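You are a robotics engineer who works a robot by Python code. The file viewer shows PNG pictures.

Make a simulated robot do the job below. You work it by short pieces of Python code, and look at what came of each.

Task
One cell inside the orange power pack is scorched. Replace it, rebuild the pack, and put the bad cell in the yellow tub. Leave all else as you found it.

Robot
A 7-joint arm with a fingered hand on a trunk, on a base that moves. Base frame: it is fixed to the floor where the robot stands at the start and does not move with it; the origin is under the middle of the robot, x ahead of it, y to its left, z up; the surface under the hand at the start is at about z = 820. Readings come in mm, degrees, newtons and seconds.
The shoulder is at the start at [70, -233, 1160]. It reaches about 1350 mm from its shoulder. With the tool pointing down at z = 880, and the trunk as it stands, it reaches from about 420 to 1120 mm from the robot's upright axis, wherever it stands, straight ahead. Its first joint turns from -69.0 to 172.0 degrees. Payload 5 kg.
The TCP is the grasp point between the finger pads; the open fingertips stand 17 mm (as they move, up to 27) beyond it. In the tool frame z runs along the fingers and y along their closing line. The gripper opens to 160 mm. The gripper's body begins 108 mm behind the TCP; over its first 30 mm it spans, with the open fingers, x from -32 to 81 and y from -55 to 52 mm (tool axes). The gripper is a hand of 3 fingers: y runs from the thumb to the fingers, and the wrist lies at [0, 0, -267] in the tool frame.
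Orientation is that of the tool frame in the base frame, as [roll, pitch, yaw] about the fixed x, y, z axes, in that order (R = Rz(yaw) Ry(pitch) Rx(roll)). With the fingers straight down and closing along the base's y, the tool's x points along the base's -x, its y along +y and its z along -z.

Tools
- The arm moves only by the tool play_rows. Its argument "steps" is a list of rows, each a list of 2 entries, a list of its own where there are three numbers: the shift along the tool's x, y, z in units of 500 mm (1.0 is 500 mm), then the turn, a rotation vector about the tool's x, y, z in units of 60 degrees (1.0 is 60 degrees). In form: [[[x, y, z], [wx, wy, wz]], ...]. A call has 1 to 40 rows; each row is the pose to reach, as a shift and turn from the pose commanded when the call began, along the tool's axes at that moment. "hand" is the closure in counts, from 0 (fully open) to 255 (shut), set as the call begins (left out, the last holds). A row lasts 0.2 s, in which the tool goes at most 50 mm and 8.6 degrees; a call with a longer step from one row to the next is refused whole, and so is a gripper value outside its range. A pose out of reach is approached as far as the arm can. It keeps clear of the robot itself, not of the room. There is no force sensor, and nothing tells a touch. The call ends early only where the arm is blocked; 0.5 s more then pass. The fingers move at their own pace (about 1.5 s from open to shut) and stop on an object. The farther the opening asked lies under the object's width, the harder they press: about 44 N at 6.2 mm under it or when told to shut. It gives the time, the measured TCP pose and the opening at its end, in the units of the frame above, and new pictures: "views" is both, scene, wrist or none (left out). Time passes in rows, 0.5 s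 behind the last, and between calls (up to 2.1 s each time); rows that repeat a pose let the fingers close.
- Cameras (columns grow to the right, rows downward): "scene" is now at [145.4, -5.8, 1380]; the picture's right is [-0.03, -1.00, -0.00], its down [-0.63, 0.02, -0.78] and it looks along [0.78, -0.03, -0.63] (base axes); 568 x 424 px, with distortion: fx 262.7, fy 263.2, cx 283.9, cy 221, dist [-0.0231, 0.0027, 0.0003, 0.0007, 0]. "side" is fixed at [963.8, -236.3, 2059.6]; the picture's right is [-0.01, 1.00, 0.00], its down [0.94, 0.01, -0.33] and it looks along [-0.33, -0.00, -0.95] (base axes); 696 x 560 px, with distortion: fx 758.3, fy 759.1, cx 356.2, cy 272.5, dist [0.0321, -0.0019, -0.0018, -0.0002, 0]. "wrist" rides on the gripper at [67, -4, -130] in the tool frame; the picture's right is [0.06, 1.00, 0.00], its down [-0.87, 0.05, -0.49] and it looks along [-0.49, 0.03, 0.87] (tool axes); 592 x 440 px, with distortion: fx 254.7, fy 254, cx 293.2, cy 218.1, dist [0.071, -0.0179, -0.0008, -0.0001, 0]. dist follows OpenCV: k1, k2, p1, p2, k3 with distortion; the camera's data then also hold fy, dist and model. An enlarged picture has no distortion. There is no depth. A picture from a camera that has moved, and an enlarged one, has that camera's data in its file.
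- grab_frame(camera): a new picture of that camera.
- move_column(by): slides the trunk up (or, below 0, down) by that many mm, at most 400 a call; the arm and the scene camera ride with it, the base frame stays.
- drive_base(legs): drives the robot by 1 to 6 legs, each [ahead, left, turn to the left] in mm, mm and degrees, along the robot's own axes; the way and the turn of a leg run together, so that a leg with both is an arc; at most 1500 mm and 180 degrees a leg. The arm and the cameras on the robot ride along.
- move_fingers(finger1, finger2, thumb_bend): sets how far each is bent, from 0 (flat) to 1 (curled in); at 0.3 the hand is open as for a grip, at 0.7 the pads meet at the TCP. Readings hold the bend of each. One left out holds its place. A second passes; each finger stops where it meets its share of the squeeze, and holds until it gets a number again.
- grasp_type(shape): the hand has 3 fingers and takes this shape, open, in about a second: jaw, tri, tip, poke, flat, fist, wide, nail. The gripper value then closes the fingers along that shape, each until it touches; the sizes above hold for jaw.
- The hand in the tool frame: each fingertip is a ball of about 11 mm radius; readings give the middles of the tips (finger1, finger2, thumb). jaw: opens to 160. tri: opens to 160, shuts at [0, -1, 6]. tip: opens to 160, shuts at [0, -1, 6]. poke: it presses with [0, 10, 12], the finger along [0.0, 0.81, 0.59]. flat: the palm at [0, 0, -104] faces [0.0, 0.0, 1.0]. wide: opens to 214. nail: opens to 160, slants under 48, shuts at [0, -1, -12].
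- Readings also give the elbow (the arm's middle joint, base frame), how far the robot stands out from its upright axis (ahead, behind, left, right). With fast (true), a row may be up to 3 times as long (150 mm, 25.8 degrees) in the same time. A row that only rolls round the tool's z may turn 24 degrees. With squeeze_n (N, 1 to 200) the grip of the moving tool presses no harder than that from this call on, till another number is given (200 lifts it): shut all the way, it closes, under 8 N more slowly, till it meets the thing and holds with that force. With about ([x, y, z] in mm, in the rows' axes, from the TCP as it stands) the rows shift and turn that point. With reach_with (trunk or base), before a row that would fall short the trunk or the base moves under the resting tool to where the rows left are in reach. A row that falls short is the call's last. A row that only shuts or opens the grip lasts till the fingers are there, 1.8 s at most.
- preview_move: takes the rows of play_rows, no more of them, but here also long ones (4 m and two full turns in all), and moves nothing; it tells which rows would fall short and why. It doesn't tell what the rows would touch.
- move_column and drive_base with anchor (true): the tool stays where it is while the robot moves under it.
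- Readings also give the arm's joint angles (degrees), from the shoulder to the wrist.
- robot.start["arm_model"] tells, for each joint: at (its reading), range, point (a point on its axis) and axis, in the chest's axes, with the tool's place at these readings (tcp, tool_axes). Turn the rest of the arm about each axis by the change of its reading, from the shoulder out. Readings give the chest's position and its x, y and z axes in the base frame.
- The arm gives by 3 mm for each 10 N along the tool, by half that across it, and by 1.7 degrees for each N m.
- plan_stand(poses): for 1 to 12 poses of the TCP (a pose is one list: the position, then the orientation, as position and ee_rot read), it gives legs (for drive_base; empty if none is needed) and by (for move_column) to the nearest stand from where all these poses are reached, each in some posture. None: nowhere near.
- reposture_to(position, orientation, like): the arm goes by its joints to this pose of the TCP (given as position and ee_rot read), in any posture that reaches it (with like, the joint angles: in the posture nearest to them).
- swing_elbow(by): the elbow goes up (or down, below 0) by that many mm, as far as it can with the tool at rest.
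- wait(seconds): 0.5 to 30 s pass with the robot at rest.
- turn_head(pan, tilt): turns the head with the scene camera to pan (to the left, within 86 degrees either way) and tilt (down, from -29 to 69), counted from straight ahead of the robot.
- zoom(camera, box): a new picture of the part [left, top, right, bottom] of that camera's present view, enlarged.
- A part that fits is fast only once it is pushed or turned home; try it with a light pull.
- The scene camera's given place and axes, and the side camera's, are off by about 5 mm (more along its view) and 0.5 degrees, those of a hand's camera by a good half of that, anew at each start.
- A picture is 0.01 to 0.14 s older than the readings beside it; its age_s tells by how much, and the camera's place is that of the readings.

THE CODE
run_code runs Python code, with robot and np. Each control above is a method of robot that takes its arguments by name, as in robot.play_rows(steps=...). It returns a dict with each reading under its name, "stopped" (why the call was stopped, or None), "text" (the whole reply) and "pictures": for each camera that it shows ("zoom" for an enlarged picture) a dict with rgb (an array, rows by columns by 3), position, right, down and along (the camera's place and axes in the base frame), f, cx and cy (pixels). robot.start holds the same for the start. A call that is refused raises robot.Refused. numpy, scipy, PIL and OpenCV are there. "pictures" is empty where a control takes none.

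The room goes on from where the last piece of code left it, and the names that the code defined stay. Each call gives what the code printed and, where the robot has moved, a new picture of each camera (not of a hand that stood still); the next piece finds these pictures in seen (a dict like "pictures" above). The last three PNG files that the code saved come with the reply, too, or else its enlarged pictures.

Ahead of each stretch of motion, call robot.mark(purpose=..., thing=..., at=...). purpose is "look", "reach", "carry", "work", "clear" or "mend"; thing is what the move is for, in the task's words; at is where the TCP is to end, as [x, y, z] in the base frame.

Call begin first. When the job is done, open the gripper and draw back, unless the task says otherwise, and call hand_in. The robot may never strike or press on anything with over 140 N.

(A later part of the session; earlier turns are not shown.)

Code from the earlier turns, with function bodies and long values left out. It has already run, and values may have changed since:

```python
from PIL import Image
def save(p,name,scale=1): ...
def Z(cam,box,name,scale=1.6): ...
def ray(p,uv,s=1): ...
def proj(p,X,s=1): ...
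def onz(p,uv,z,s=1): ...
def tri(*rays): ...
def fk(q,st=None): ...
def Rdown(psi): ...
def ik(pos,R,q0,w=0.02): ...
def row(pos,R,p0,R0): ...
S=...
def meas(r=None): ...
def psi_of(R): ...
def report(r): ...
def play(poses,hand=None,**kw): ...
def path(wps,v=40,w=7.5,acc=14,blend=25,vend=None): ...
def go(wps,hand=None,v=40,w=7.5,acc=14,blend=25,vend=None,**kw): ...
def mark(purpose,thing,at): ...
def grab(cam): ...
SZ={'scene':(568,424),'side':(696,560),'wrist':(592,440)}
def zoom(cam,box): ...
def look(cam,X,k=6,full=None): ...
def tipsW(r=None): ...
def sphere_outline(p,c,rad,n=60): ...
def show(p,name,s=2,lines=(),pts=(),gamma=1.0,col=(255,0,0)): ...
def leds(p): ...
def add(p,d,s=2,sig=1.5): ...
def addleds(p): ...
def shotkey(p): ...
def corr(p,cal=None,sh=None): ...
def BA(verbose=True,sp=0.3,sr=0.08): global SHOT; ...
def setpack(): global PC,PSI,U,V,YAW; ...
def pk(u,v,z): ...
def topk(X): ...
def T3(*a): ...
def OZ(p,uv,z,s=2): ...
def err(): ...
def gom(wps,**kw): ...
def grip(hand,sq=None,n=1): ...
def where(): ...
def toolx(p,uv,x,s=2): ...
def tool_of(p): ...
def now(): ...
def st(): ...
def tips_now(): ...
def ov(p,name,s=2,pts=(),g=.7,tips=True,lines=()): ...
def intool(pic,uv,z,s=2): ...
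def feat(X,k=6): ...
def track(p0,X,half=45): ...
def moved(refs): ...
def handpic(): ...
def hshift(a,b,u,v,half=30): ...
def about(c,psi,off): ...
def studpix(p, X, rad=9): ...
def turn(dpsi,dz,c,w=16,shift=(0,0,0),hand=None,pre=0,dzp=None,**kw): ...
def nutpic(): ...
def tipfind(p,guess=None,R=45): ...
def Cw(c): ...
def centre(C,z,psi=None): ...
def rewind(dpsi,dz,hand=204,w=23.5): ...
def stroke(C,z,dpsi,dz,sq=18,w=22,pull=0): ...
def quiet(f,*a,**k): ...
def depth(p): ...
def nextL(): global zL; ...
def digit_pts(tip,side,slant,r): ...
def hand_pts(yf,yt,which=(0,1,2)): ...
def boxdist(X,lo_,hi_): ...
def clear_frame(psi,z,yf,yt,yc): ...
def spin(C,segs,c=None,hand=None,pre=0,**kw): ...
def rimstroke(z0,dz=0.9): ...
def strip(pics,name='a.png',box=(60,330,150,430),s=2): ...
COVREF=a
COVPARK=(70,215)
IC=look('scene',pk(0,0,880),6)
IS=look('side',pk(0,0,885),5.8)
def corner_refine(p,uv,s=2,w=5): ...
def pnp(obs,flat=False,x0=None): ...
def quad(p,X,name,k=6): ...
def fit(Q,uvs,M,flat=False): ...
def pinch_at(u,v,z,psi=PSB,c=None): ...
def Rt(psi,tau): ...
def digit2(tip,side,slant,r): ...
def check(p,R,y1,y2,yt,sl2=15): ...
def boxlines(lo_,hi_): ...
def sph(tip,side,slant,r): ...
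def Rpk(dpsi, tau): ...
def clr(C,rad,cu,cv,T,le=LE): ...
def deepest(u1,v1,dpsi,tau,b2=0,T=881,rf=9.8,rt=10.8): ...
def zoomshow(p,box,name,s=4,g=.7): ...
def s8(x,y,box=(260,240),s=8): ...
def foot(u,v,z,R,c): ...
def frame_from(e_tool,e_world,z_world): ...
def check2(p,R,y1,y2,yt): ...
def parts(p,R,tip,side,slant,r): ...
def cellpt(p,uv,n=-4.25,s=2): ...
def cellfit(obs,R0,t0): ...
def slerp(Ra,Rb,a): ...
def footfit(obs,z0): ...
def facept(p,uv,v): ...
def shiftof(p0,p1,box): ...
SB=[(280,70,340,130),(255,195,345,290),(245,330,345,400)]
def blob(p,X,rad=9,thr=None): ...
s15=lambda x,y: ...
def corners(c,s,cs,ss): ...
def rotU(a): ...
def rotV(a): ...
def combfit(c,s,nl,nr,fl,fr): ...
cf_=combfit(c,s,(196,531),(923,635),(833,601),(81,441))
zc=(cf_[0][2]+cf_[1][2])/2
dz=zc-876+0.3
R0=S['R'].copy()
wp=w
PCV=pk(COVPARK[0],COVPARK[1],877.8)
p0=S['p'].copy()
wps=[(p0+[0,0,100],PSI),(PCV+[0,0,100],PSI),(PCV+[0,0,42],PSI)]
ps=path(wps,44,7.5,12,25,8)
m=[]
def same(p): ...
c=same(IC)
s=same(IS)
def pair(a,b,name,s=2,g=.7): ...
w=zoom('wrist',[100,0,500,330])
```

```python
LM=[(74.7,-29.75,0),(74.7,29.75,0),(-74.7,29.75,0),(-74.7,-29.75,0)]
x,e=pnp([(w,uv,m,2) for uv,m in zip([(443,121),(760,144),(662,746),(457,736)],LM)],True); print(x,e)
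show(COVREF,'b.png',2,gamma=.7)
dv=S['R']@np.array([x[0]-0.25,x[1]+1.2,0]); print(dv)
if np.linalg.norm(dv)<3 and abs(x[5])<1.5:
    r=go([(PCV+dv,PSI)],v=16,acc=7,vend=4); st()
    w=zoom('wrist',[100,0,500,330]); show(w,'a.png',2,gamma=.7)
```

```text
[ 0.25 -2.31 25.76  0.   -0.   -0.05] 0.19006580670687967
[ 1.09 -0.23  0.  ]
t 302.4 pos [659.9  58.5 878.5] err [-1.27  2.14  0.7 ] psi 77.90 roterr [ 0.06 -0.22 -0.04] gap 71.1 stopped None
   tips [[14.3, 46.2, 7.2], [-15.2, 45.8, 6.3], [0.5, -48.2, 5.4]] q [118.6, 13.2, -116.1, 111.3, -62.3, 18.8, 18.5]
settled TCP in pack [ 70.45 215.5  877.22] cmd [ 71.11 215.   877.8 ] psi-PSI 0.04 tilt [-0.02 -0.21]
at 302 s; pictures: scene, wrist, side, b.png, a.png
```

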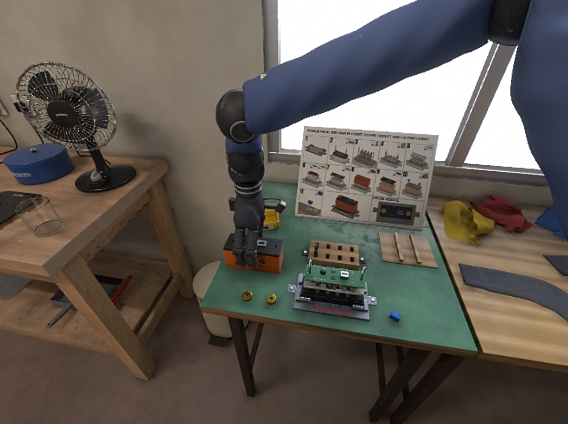

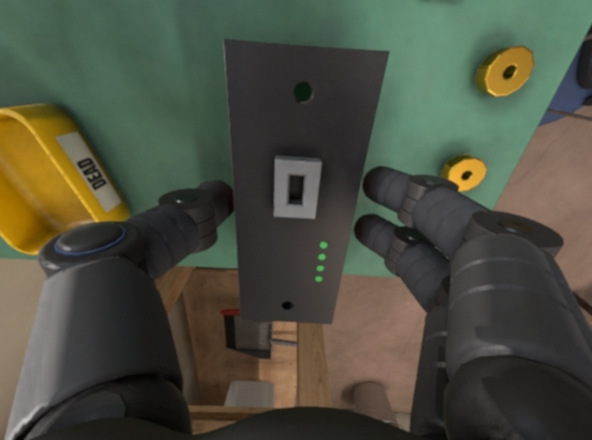

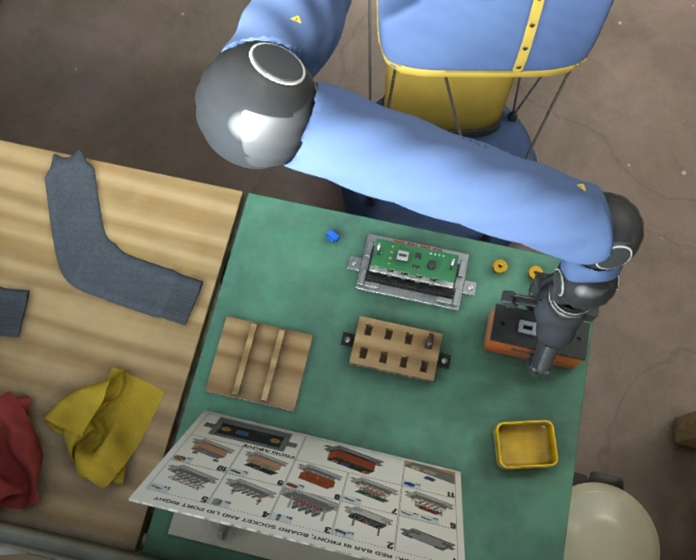

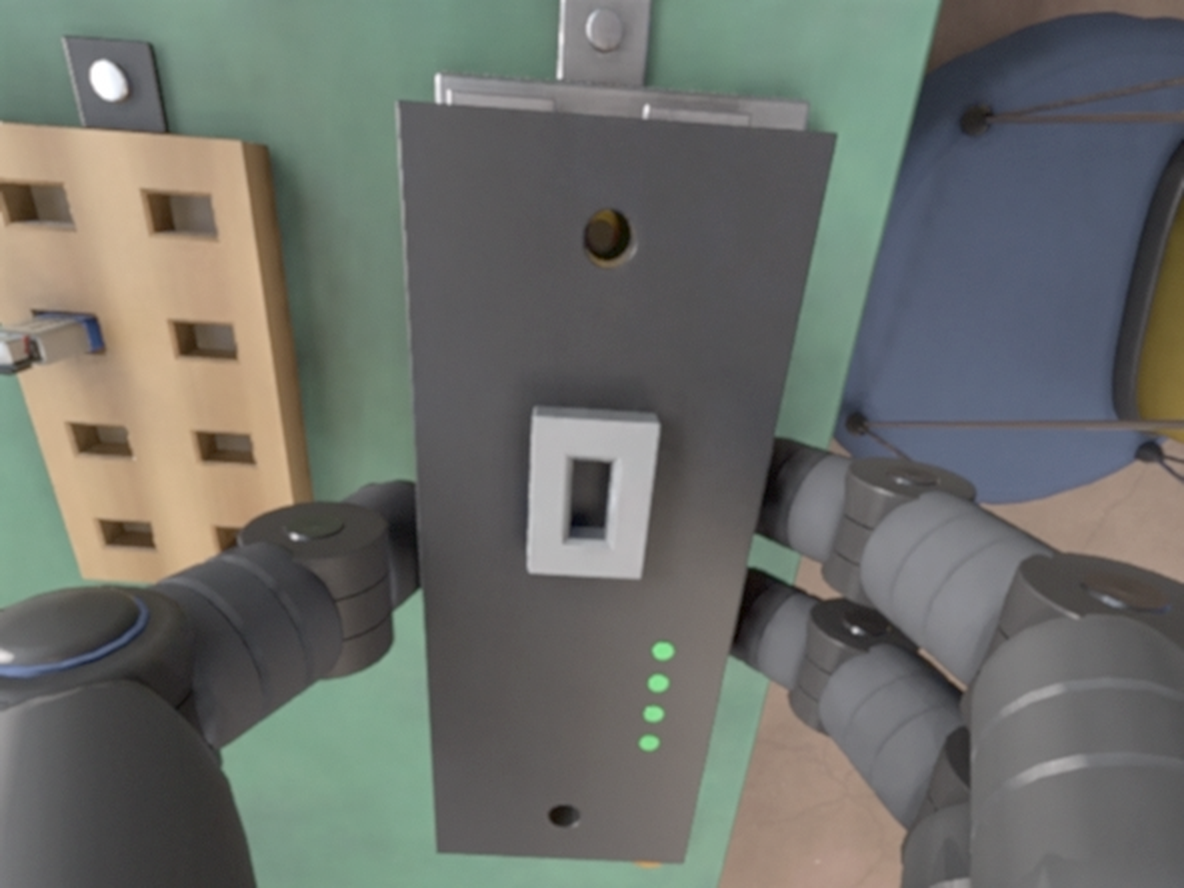

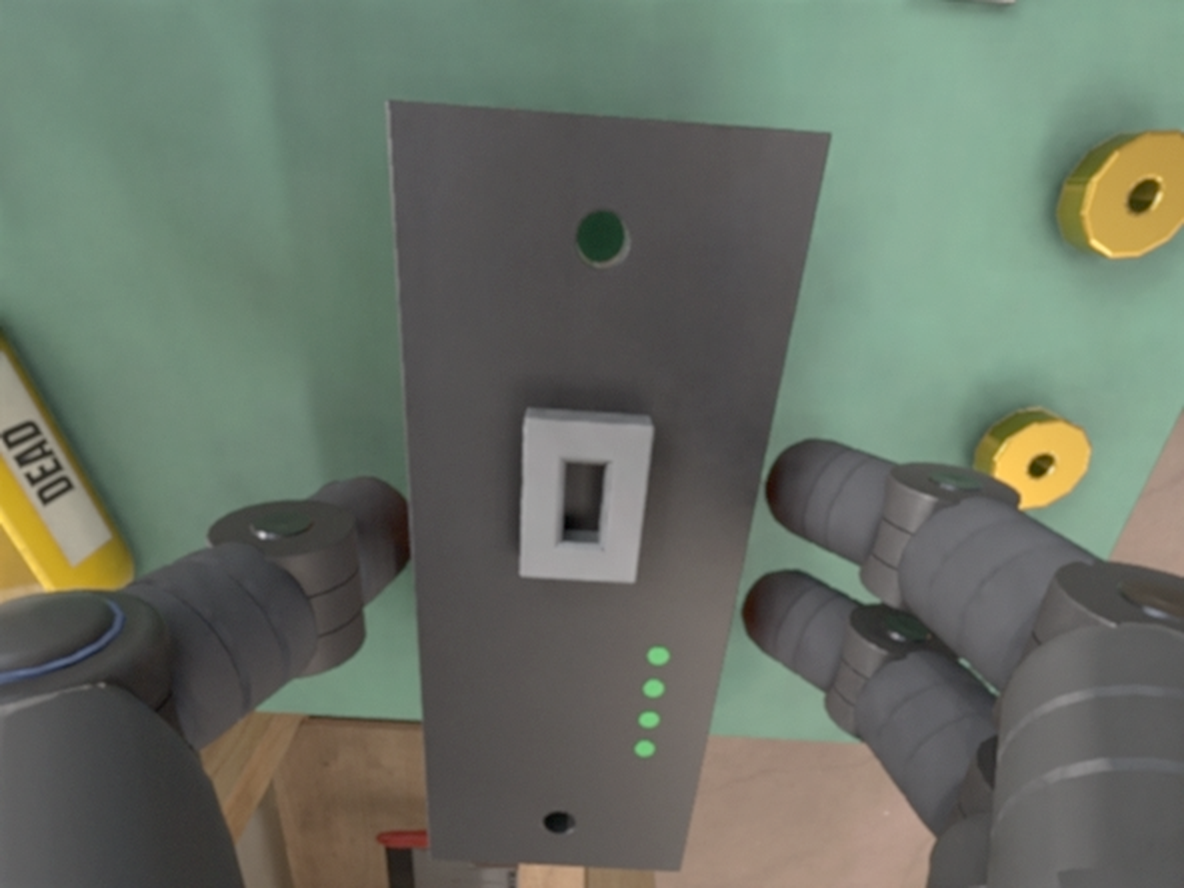

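```python
pw=grab('wrist'); ps_=grab('scene'); pd=grab('side')
show(pw,'w.png',2,gamma=.7); show(ps_,'s.png',2,gamma=.8); show(pd,'d.png',1.6,gamma=.8)
```

```text
at 302 s; pictures: w.png, s.png, d.png
```

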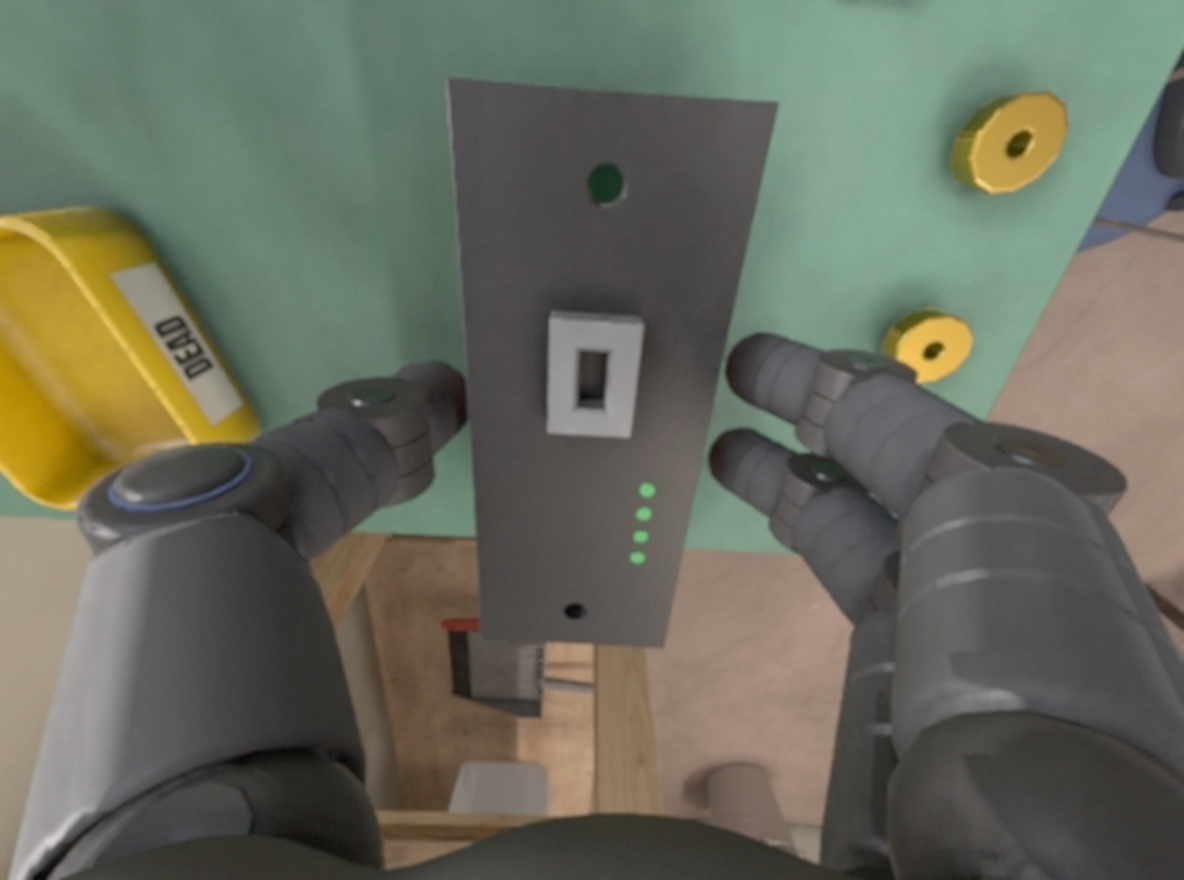

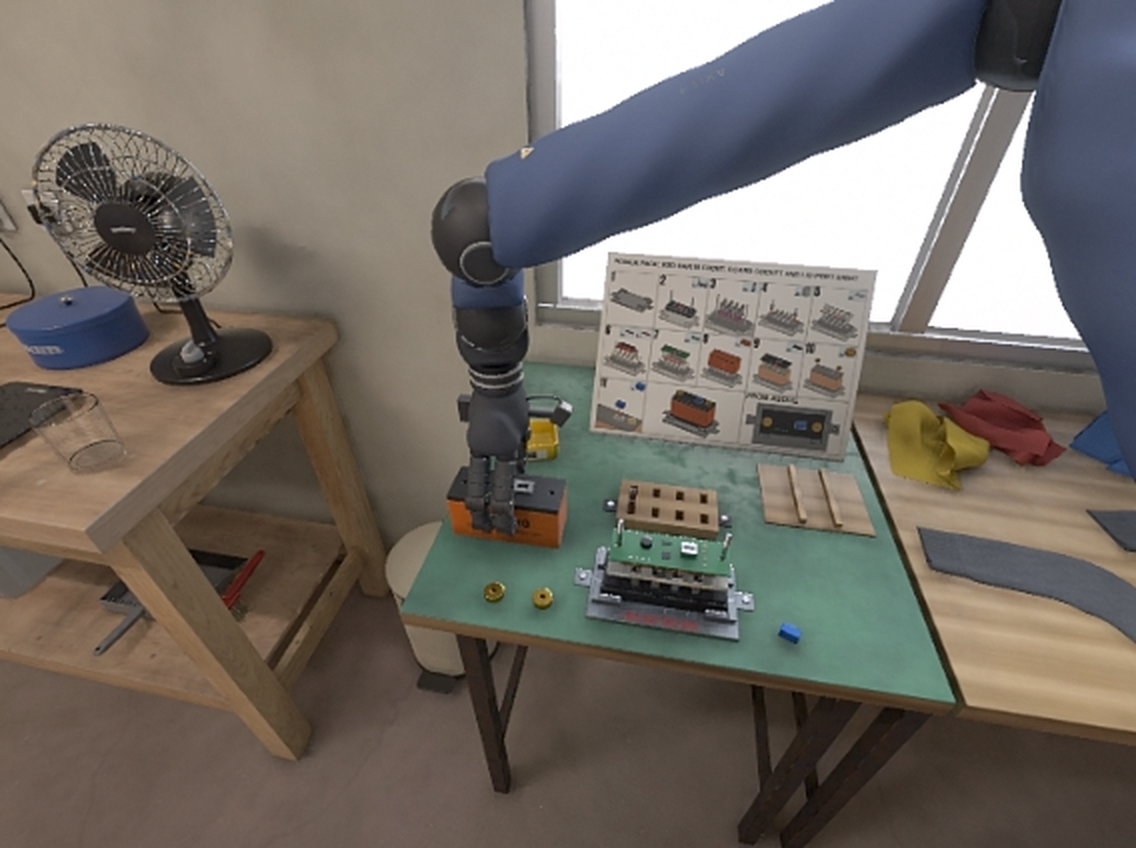

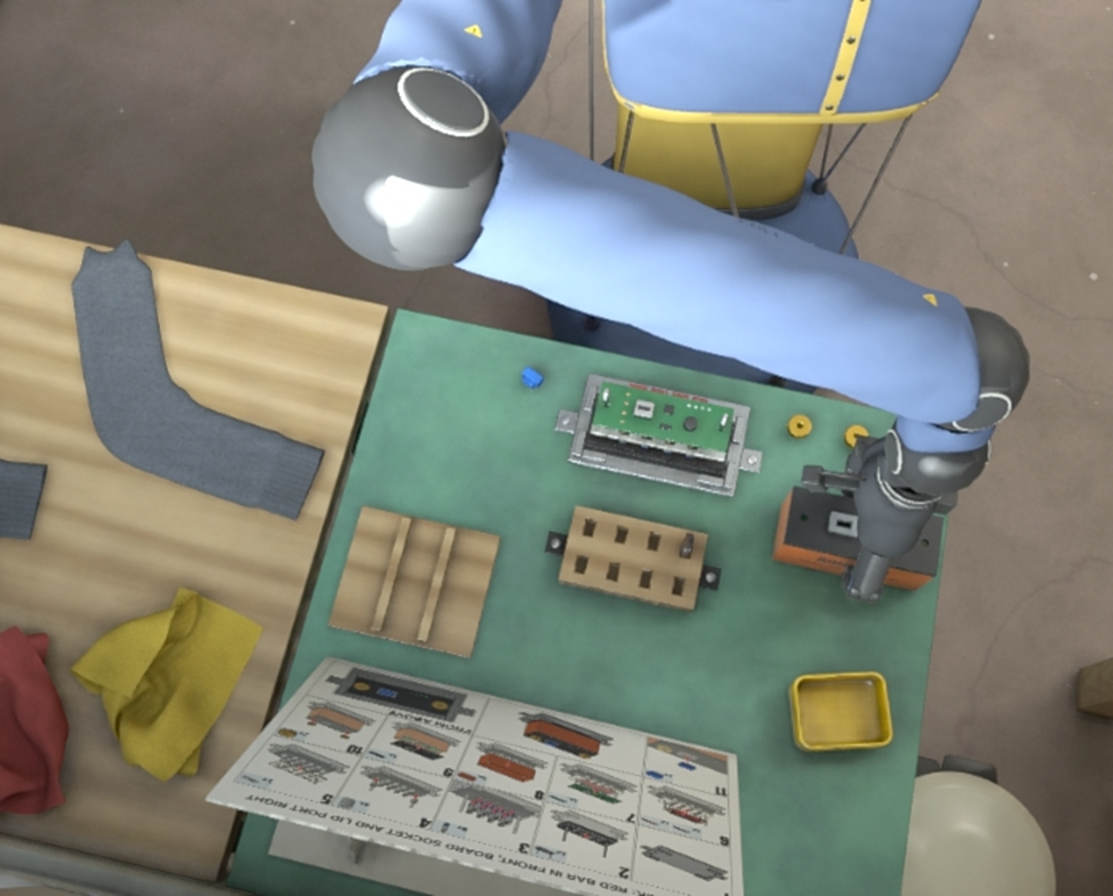

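```python
Xs=[pk(-0.2,59.4,935.7),pk(-0.3,-60.4,935.7)]
qa=quad('scene',Xs,'qa.png'); qb=quad('side',Xs,'qb.png')
# mark predicted
for q,n in ((qa,'qa'),(qb,'qb')):
    ims=[]
    for z,x in zip(q,Xs):
        show(corr(z),'t.png',4,pts=[x],gamma=.75); ims.append(np.array(Image.open('t.png')))
    Image.fromarray(np.hstack(ims)).save(n+'.png')
import os; os.remove('t.png')
```

```text
at 302 s; pictures: qa.png, qb.png
```

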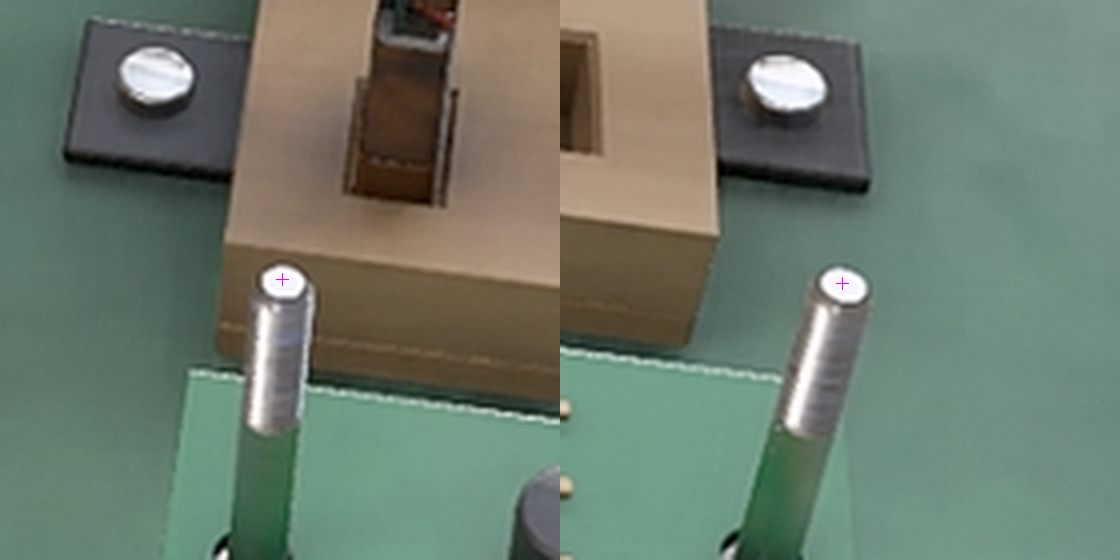

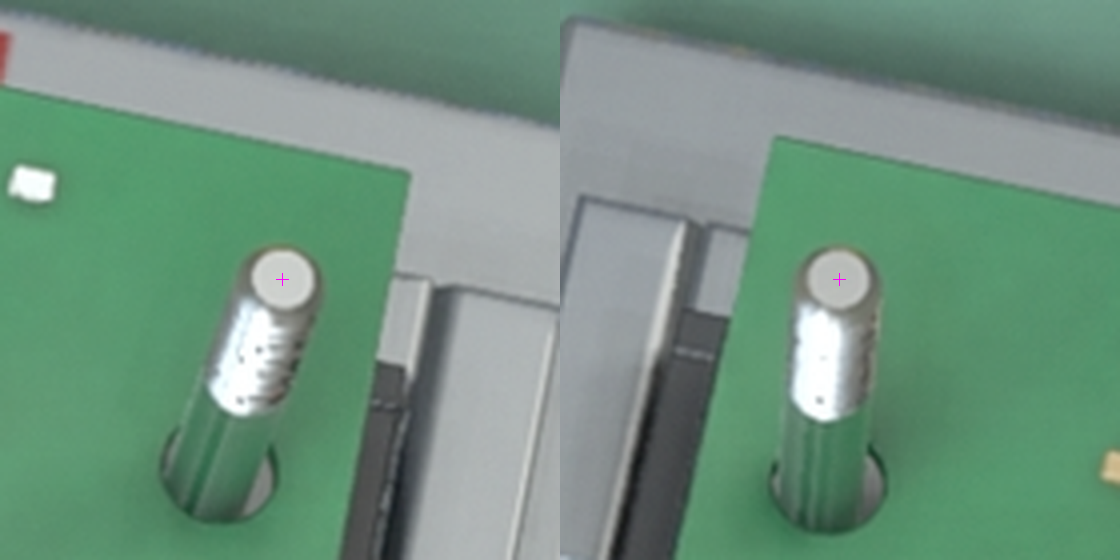

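```python
S['psi']=PSI
mark('carry','cover of the power pack',pk(-1.1,-1.3,905))
grip(255,10)
r=go([(pk(71.11,215,965),PSI),(pk(45,170,1016),PSI),(pk(-1.1,10,1016),PSI),(pk(-1.1,-1.3,1003),PSI)],v=36,acc=8,blend=25,vend=5)
st()
cw=zoom('wrist',[100,0,500,330]); 
show(cw,'w.png',2,gamma=.7)
cs=look('scene',pk(0,0,940),3.5); show(cs,'s.png',2,gamma=.8)
cd=look('side',pk(0,0,960),4); show(cd,'d.png',1.6,gamma=.8)
```

```text
t 303.9 pos [660.1  58.5 878.6] err [-1.07  2.14  0.8 ] psi 77.90 roterr [ 0.06 -0.22 -0.04] gap 54.9 stopped None
   tips [[14.8, 38.0, 5.9], [-14.7, 37.3, 6.8], [0.3, -40.3, 5.4]] q [118.6, 13.2, -116.1, 111.3, -62.3, 18.8, 18.4]
t 307.2 pos [ 545.3 -139.  1003.9] err [-0.05  1.07  0.9 ] psi 77.90 roterr [-0.04 -0.2  -0.04] gap 55.1 stopped None
   tips [[14.8, 38.0, 5.9], [-15.6, 37.9, 5.6], [0.3, -40.3, 5.4]] q [133.8, 36.4, -114.2, 133.0, -69.0, 27.0, 16.3]
settled TCP in pack [  -1.48    0.35 1002.77] cmd [  -1.1   -1.3 1003. ] psi-PSI 0.14 tilt [-0.23 -0.21]
at 307 s; pictures: scene, wrist, side, w.png, s.png, d.png
```

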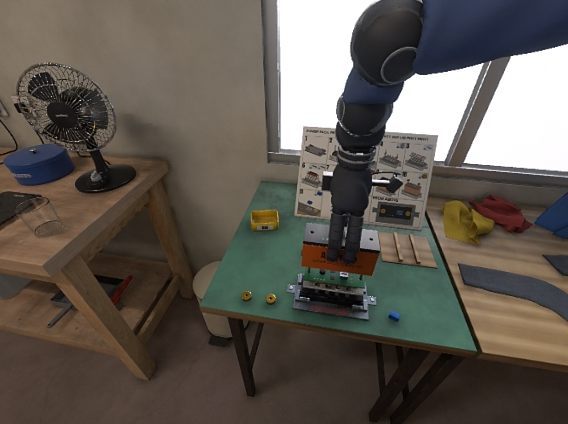

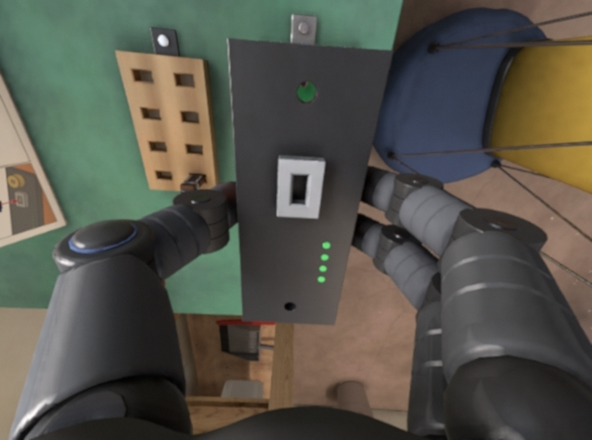

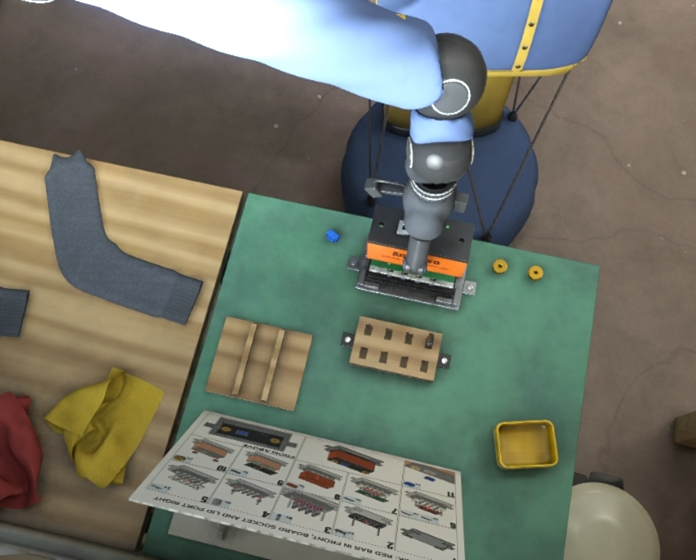

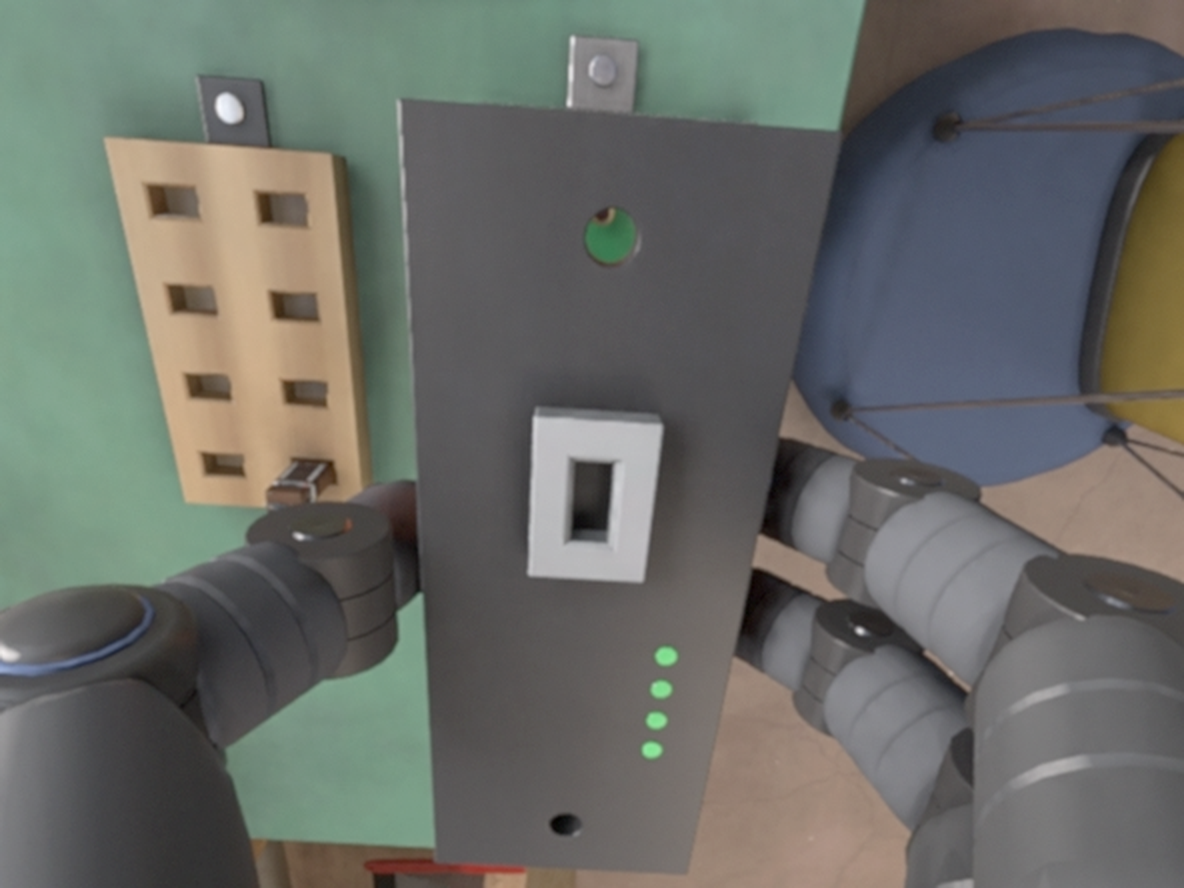

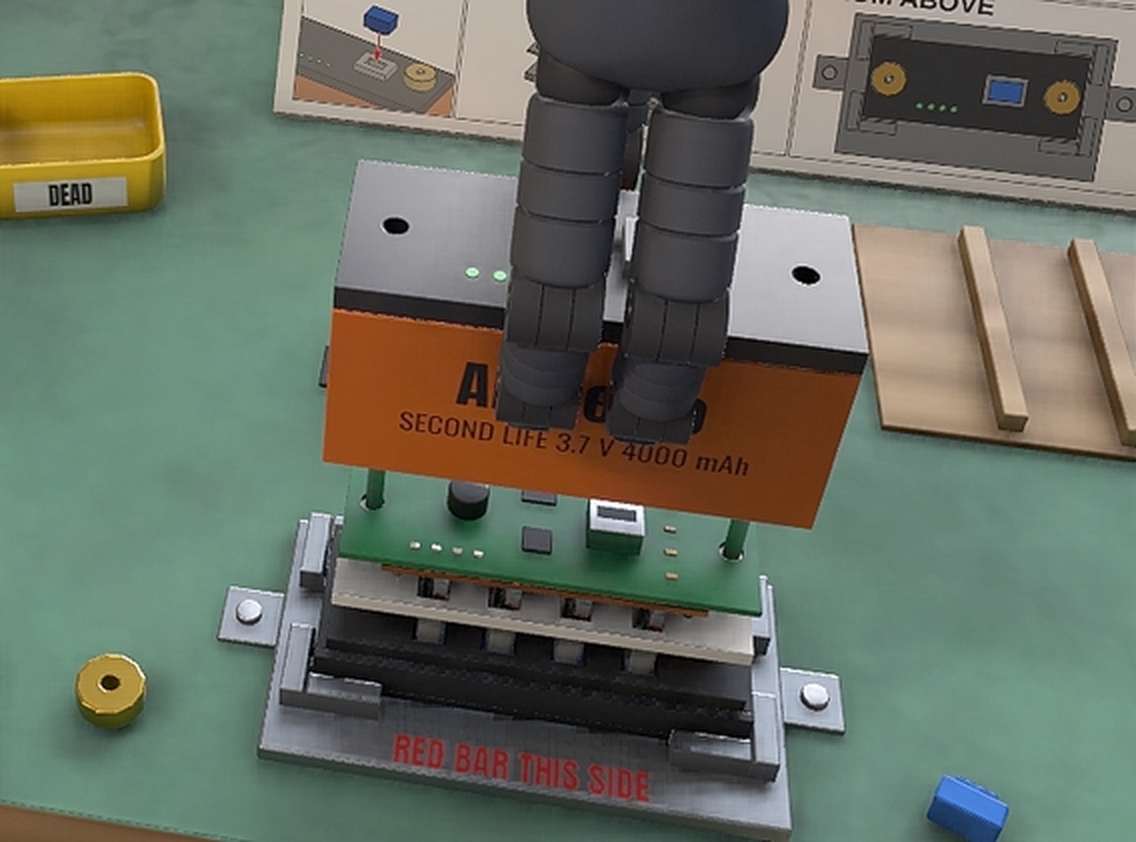

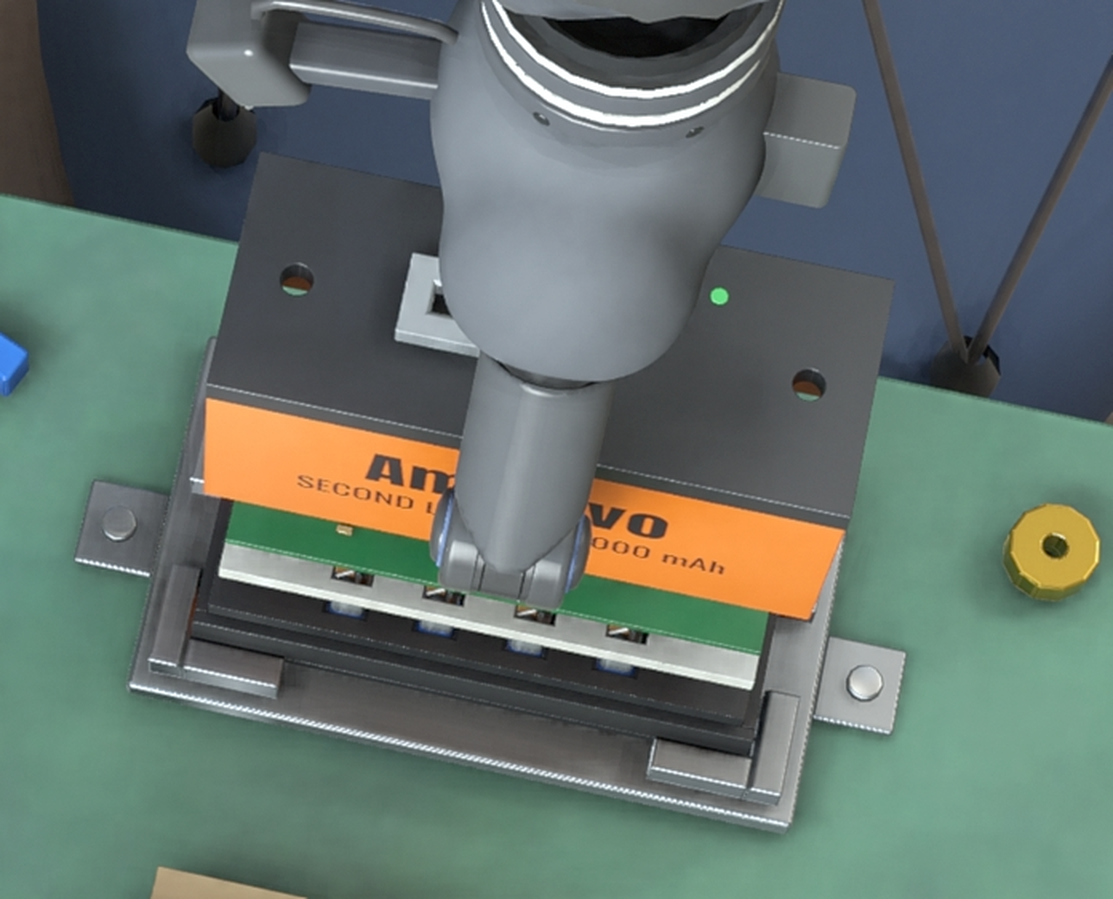

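```python
def TT(a,b,sa=2,sb=1.6,A=None,B=None):
    X,e=tri(ray(corr(A or cs),a,sa),ray(corr(B or cd),b,sb)); return topk(X),e
for n,a,b in [('hL',(396,226),(809,384)),('hR',(806,274),(296,279)),('nL',(335,289),(892,280)),('nR',(867,354),(261,153)),('fL',(359,161),(850,514)),('fR',(850,216),(207,384))]:
    print(n,TT(a,b))
for z in (944,945,946):
    print(z,OZ(cs,(323,461),z),OZ(cs,(811,528),z),OZ(cd,(205,494),z,1.6),OZ(cd,(812,620),z,1.6))
# board corners
print('board',OZ(cs,(340,553),908),OZ(cs,(760,611),908))
Xs=[pk(-0.2,59.4,1018.8),pk(-0.3,-60.4,1018.8)]
def marked(cam,Xs,name,s=4):
    q=quad(cam,Xs,name); ims=[]
    for z,x in zip(q,Xs):
        show(corr(z),name,s,pts=[x],gamma=.65); ims.append(np.array(Image.open(name)))
    Image.fromarray(np.hstack(ims)).save(name); return q
qa=marked('scene',Xs,'qa.png'); qb=marked('side',Xs,'qb.png')
```

```text
hL (array([  -0.05,   59.84, 1020.46]), [0.05, 0.05])
hR (array([   0.3 ,  -60.  , 1020.07]), [0.09, 0.09])
nL (array([ -29.97,   74.33, 1019.63]), [0.16, 0.16])
nR (array([ -29.32,  -74.54, 1019.01]), [0.12, 0.12])
fL (array([  29.02,   74.38, 1020.4 ]), [0.1, 0.1])
fR (array([  29.91,  -74.85, 1019.62]), [0.25, 0.25])
944 [-28.46  75.21 944.  ] [-28.76 -74.38 944.  ] [ 29.23 -73.72 944.  ] [ 28.58  76.35 944.  ]
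945 [-29.35  75.14 945.  ] [-29.65 -74.11 945.  ] [ 29.58 -73.66 945.  ] [ 28.94  76.27 945.  ]
946 [-30.24  75.06 946.  ] [-30.54 -73.84 946.  ] [ 29.94 -73.6  946.  ] [ 29.3   76.19 946.  ]
board [-34.63  67.43 908.  ] [-33.85 -65.62 908.  ]
at 307 s; pictures: qa.png, qb.png
```

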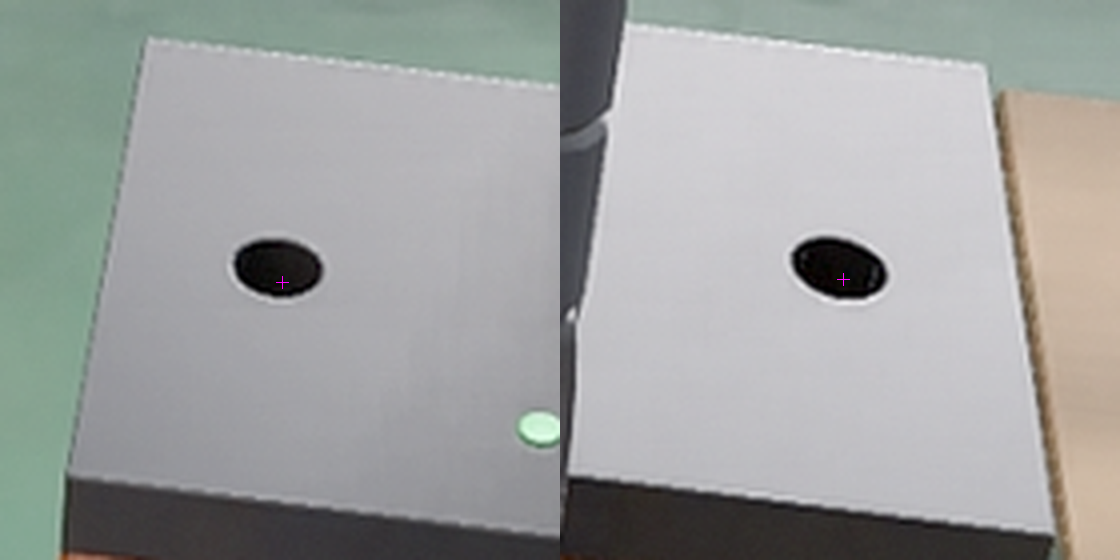

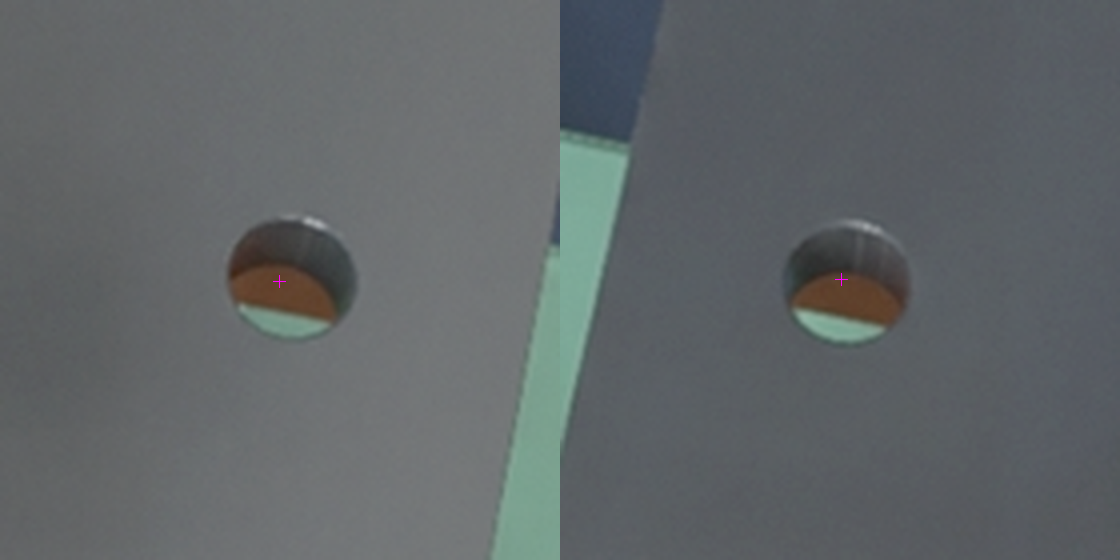

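```python
P2=PSI-0.15
h0=zoom('wrist',[100,0,500,330])
r=go([(pk(-1.35,-1.9,985),P2),(pk(-1.35,-1.9,931),P2)],v=11,acc=4,blend=8,vend=2); S['psi']=P2
st()
h1=zoom('wrist',[100,0,500,330]); pair(h0,h1,'w.png',1.2)
Xs=[pk(-0.2,59.4,948.0),pk(-0.3,-60.4,948.0)]
qa=marked('scene',Xs,'qa.png'); qb=marked('side',Xs,'qb.png')
```

```text
t 309.6 pos [ 543.1 -141.1  931.6] err [-1.88 -0.5   0.6 ] psi 77.90 roterr [-0.14 -0.17  0.11] gap 55.1 stopped None
   tips [[14.8, 38.0, 5.9], [-15.6, 37.9, 5.6], [0.3, -40.3, 5.4]] q [128.0, 35.7, -117.0, 134.7, -66.7, 18.8, 17.7]
settled TCP in pack [ -2.31  -1.01 930.6 ] cmd [ -1.35  -1.9  931.  ] psi-PSI 0.03 tilt [-0.2  -0.15]
at 310 s; pictures: scene, wrist, side, w.png, qa.png, qb.png
```

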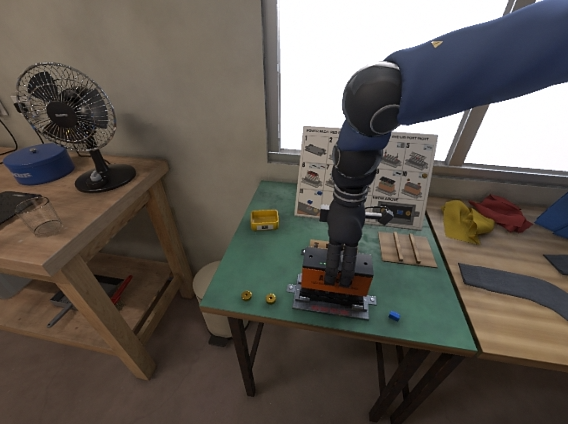

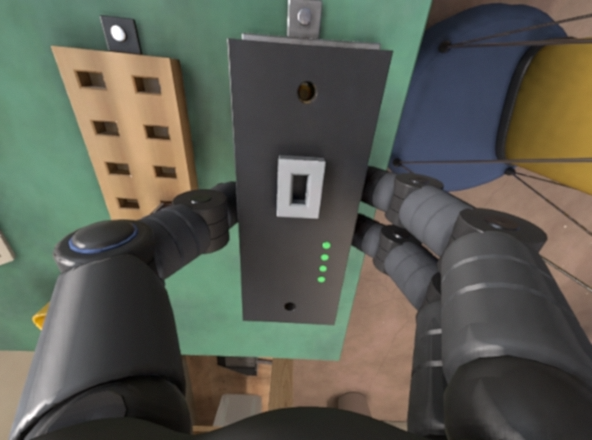

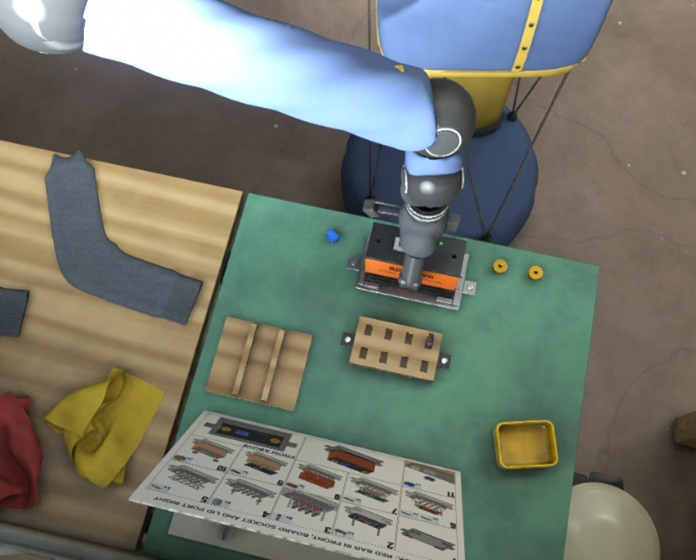

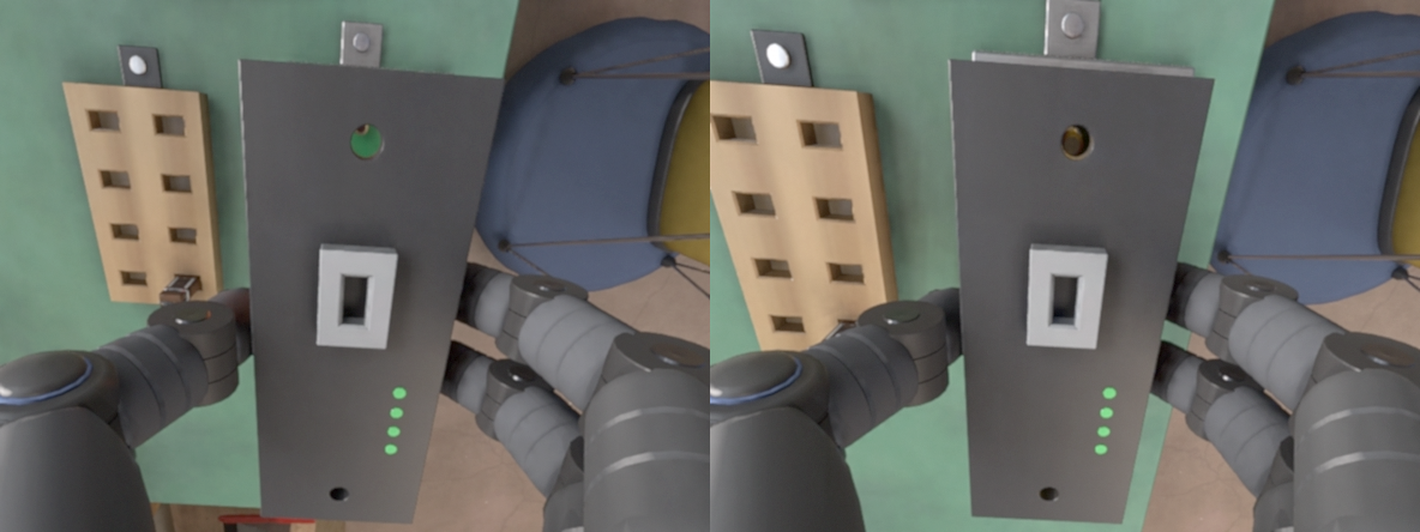

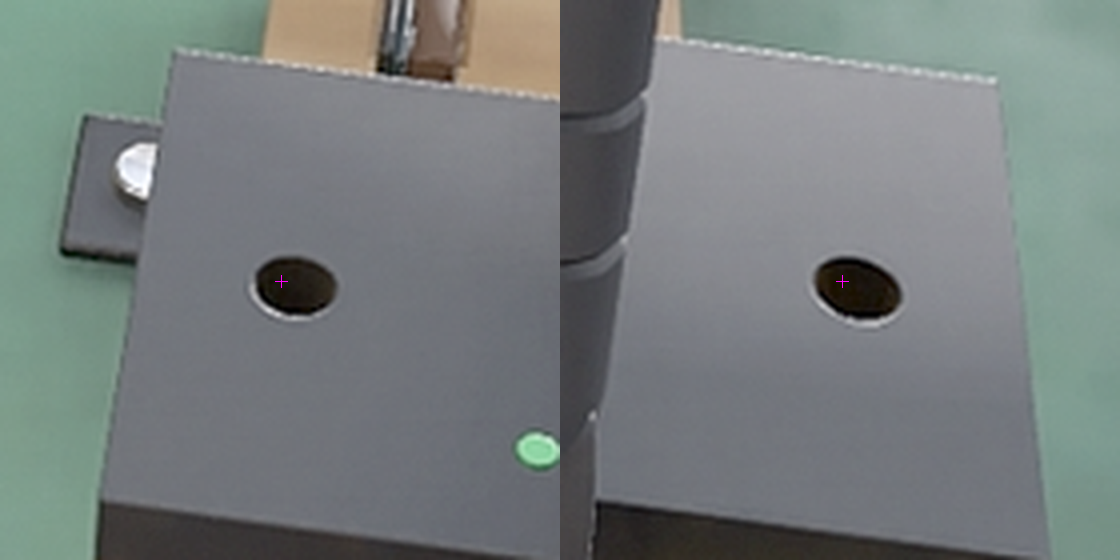

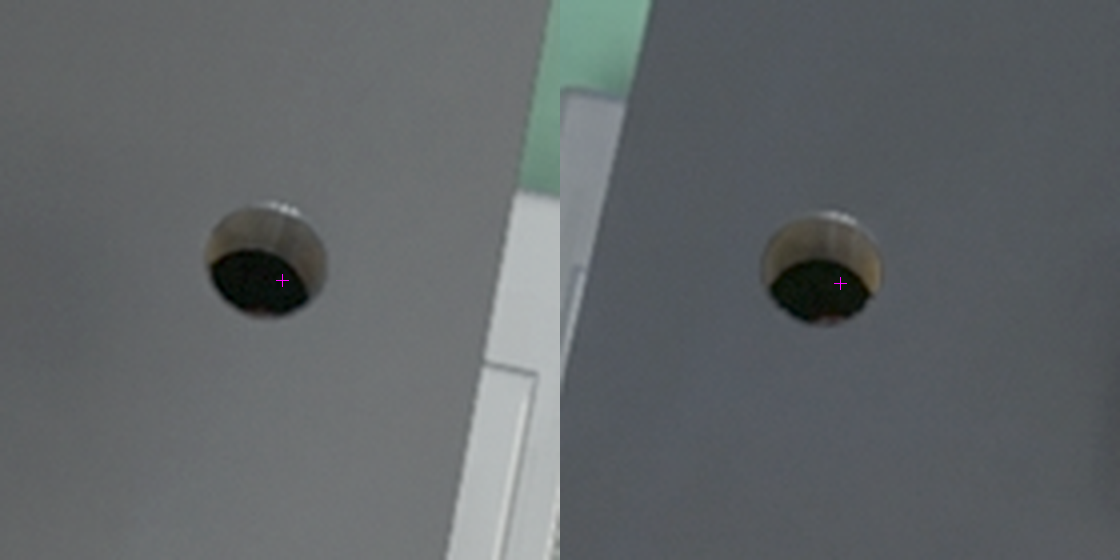

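```python
print(TT((294,288),(267,261),4,4,qa[0],qb[0]))
print(TT((858-560,291),(823-560,268),4,4,qa[1],qb[1]))
hz=zoom('wrist',[276,70,336,115]); show(hz,'w.png',1.5,gamma=.45)
cs=look('scene',pk(0,0,890),4); show(cs,'s.png',2,gamma=.7)
cd=look('side',pk(0,0,900),5); show(cd,'d.png',1.6,gamma=.7)
```

```text
(array([ -1.21,  58.19, 948.32]), [0.03, 0.03])
(array([ -1.17, -61.69, 947.91]), [0.04, 0.04])
at 310 s; pictures: w.png, s.png, d.png
```

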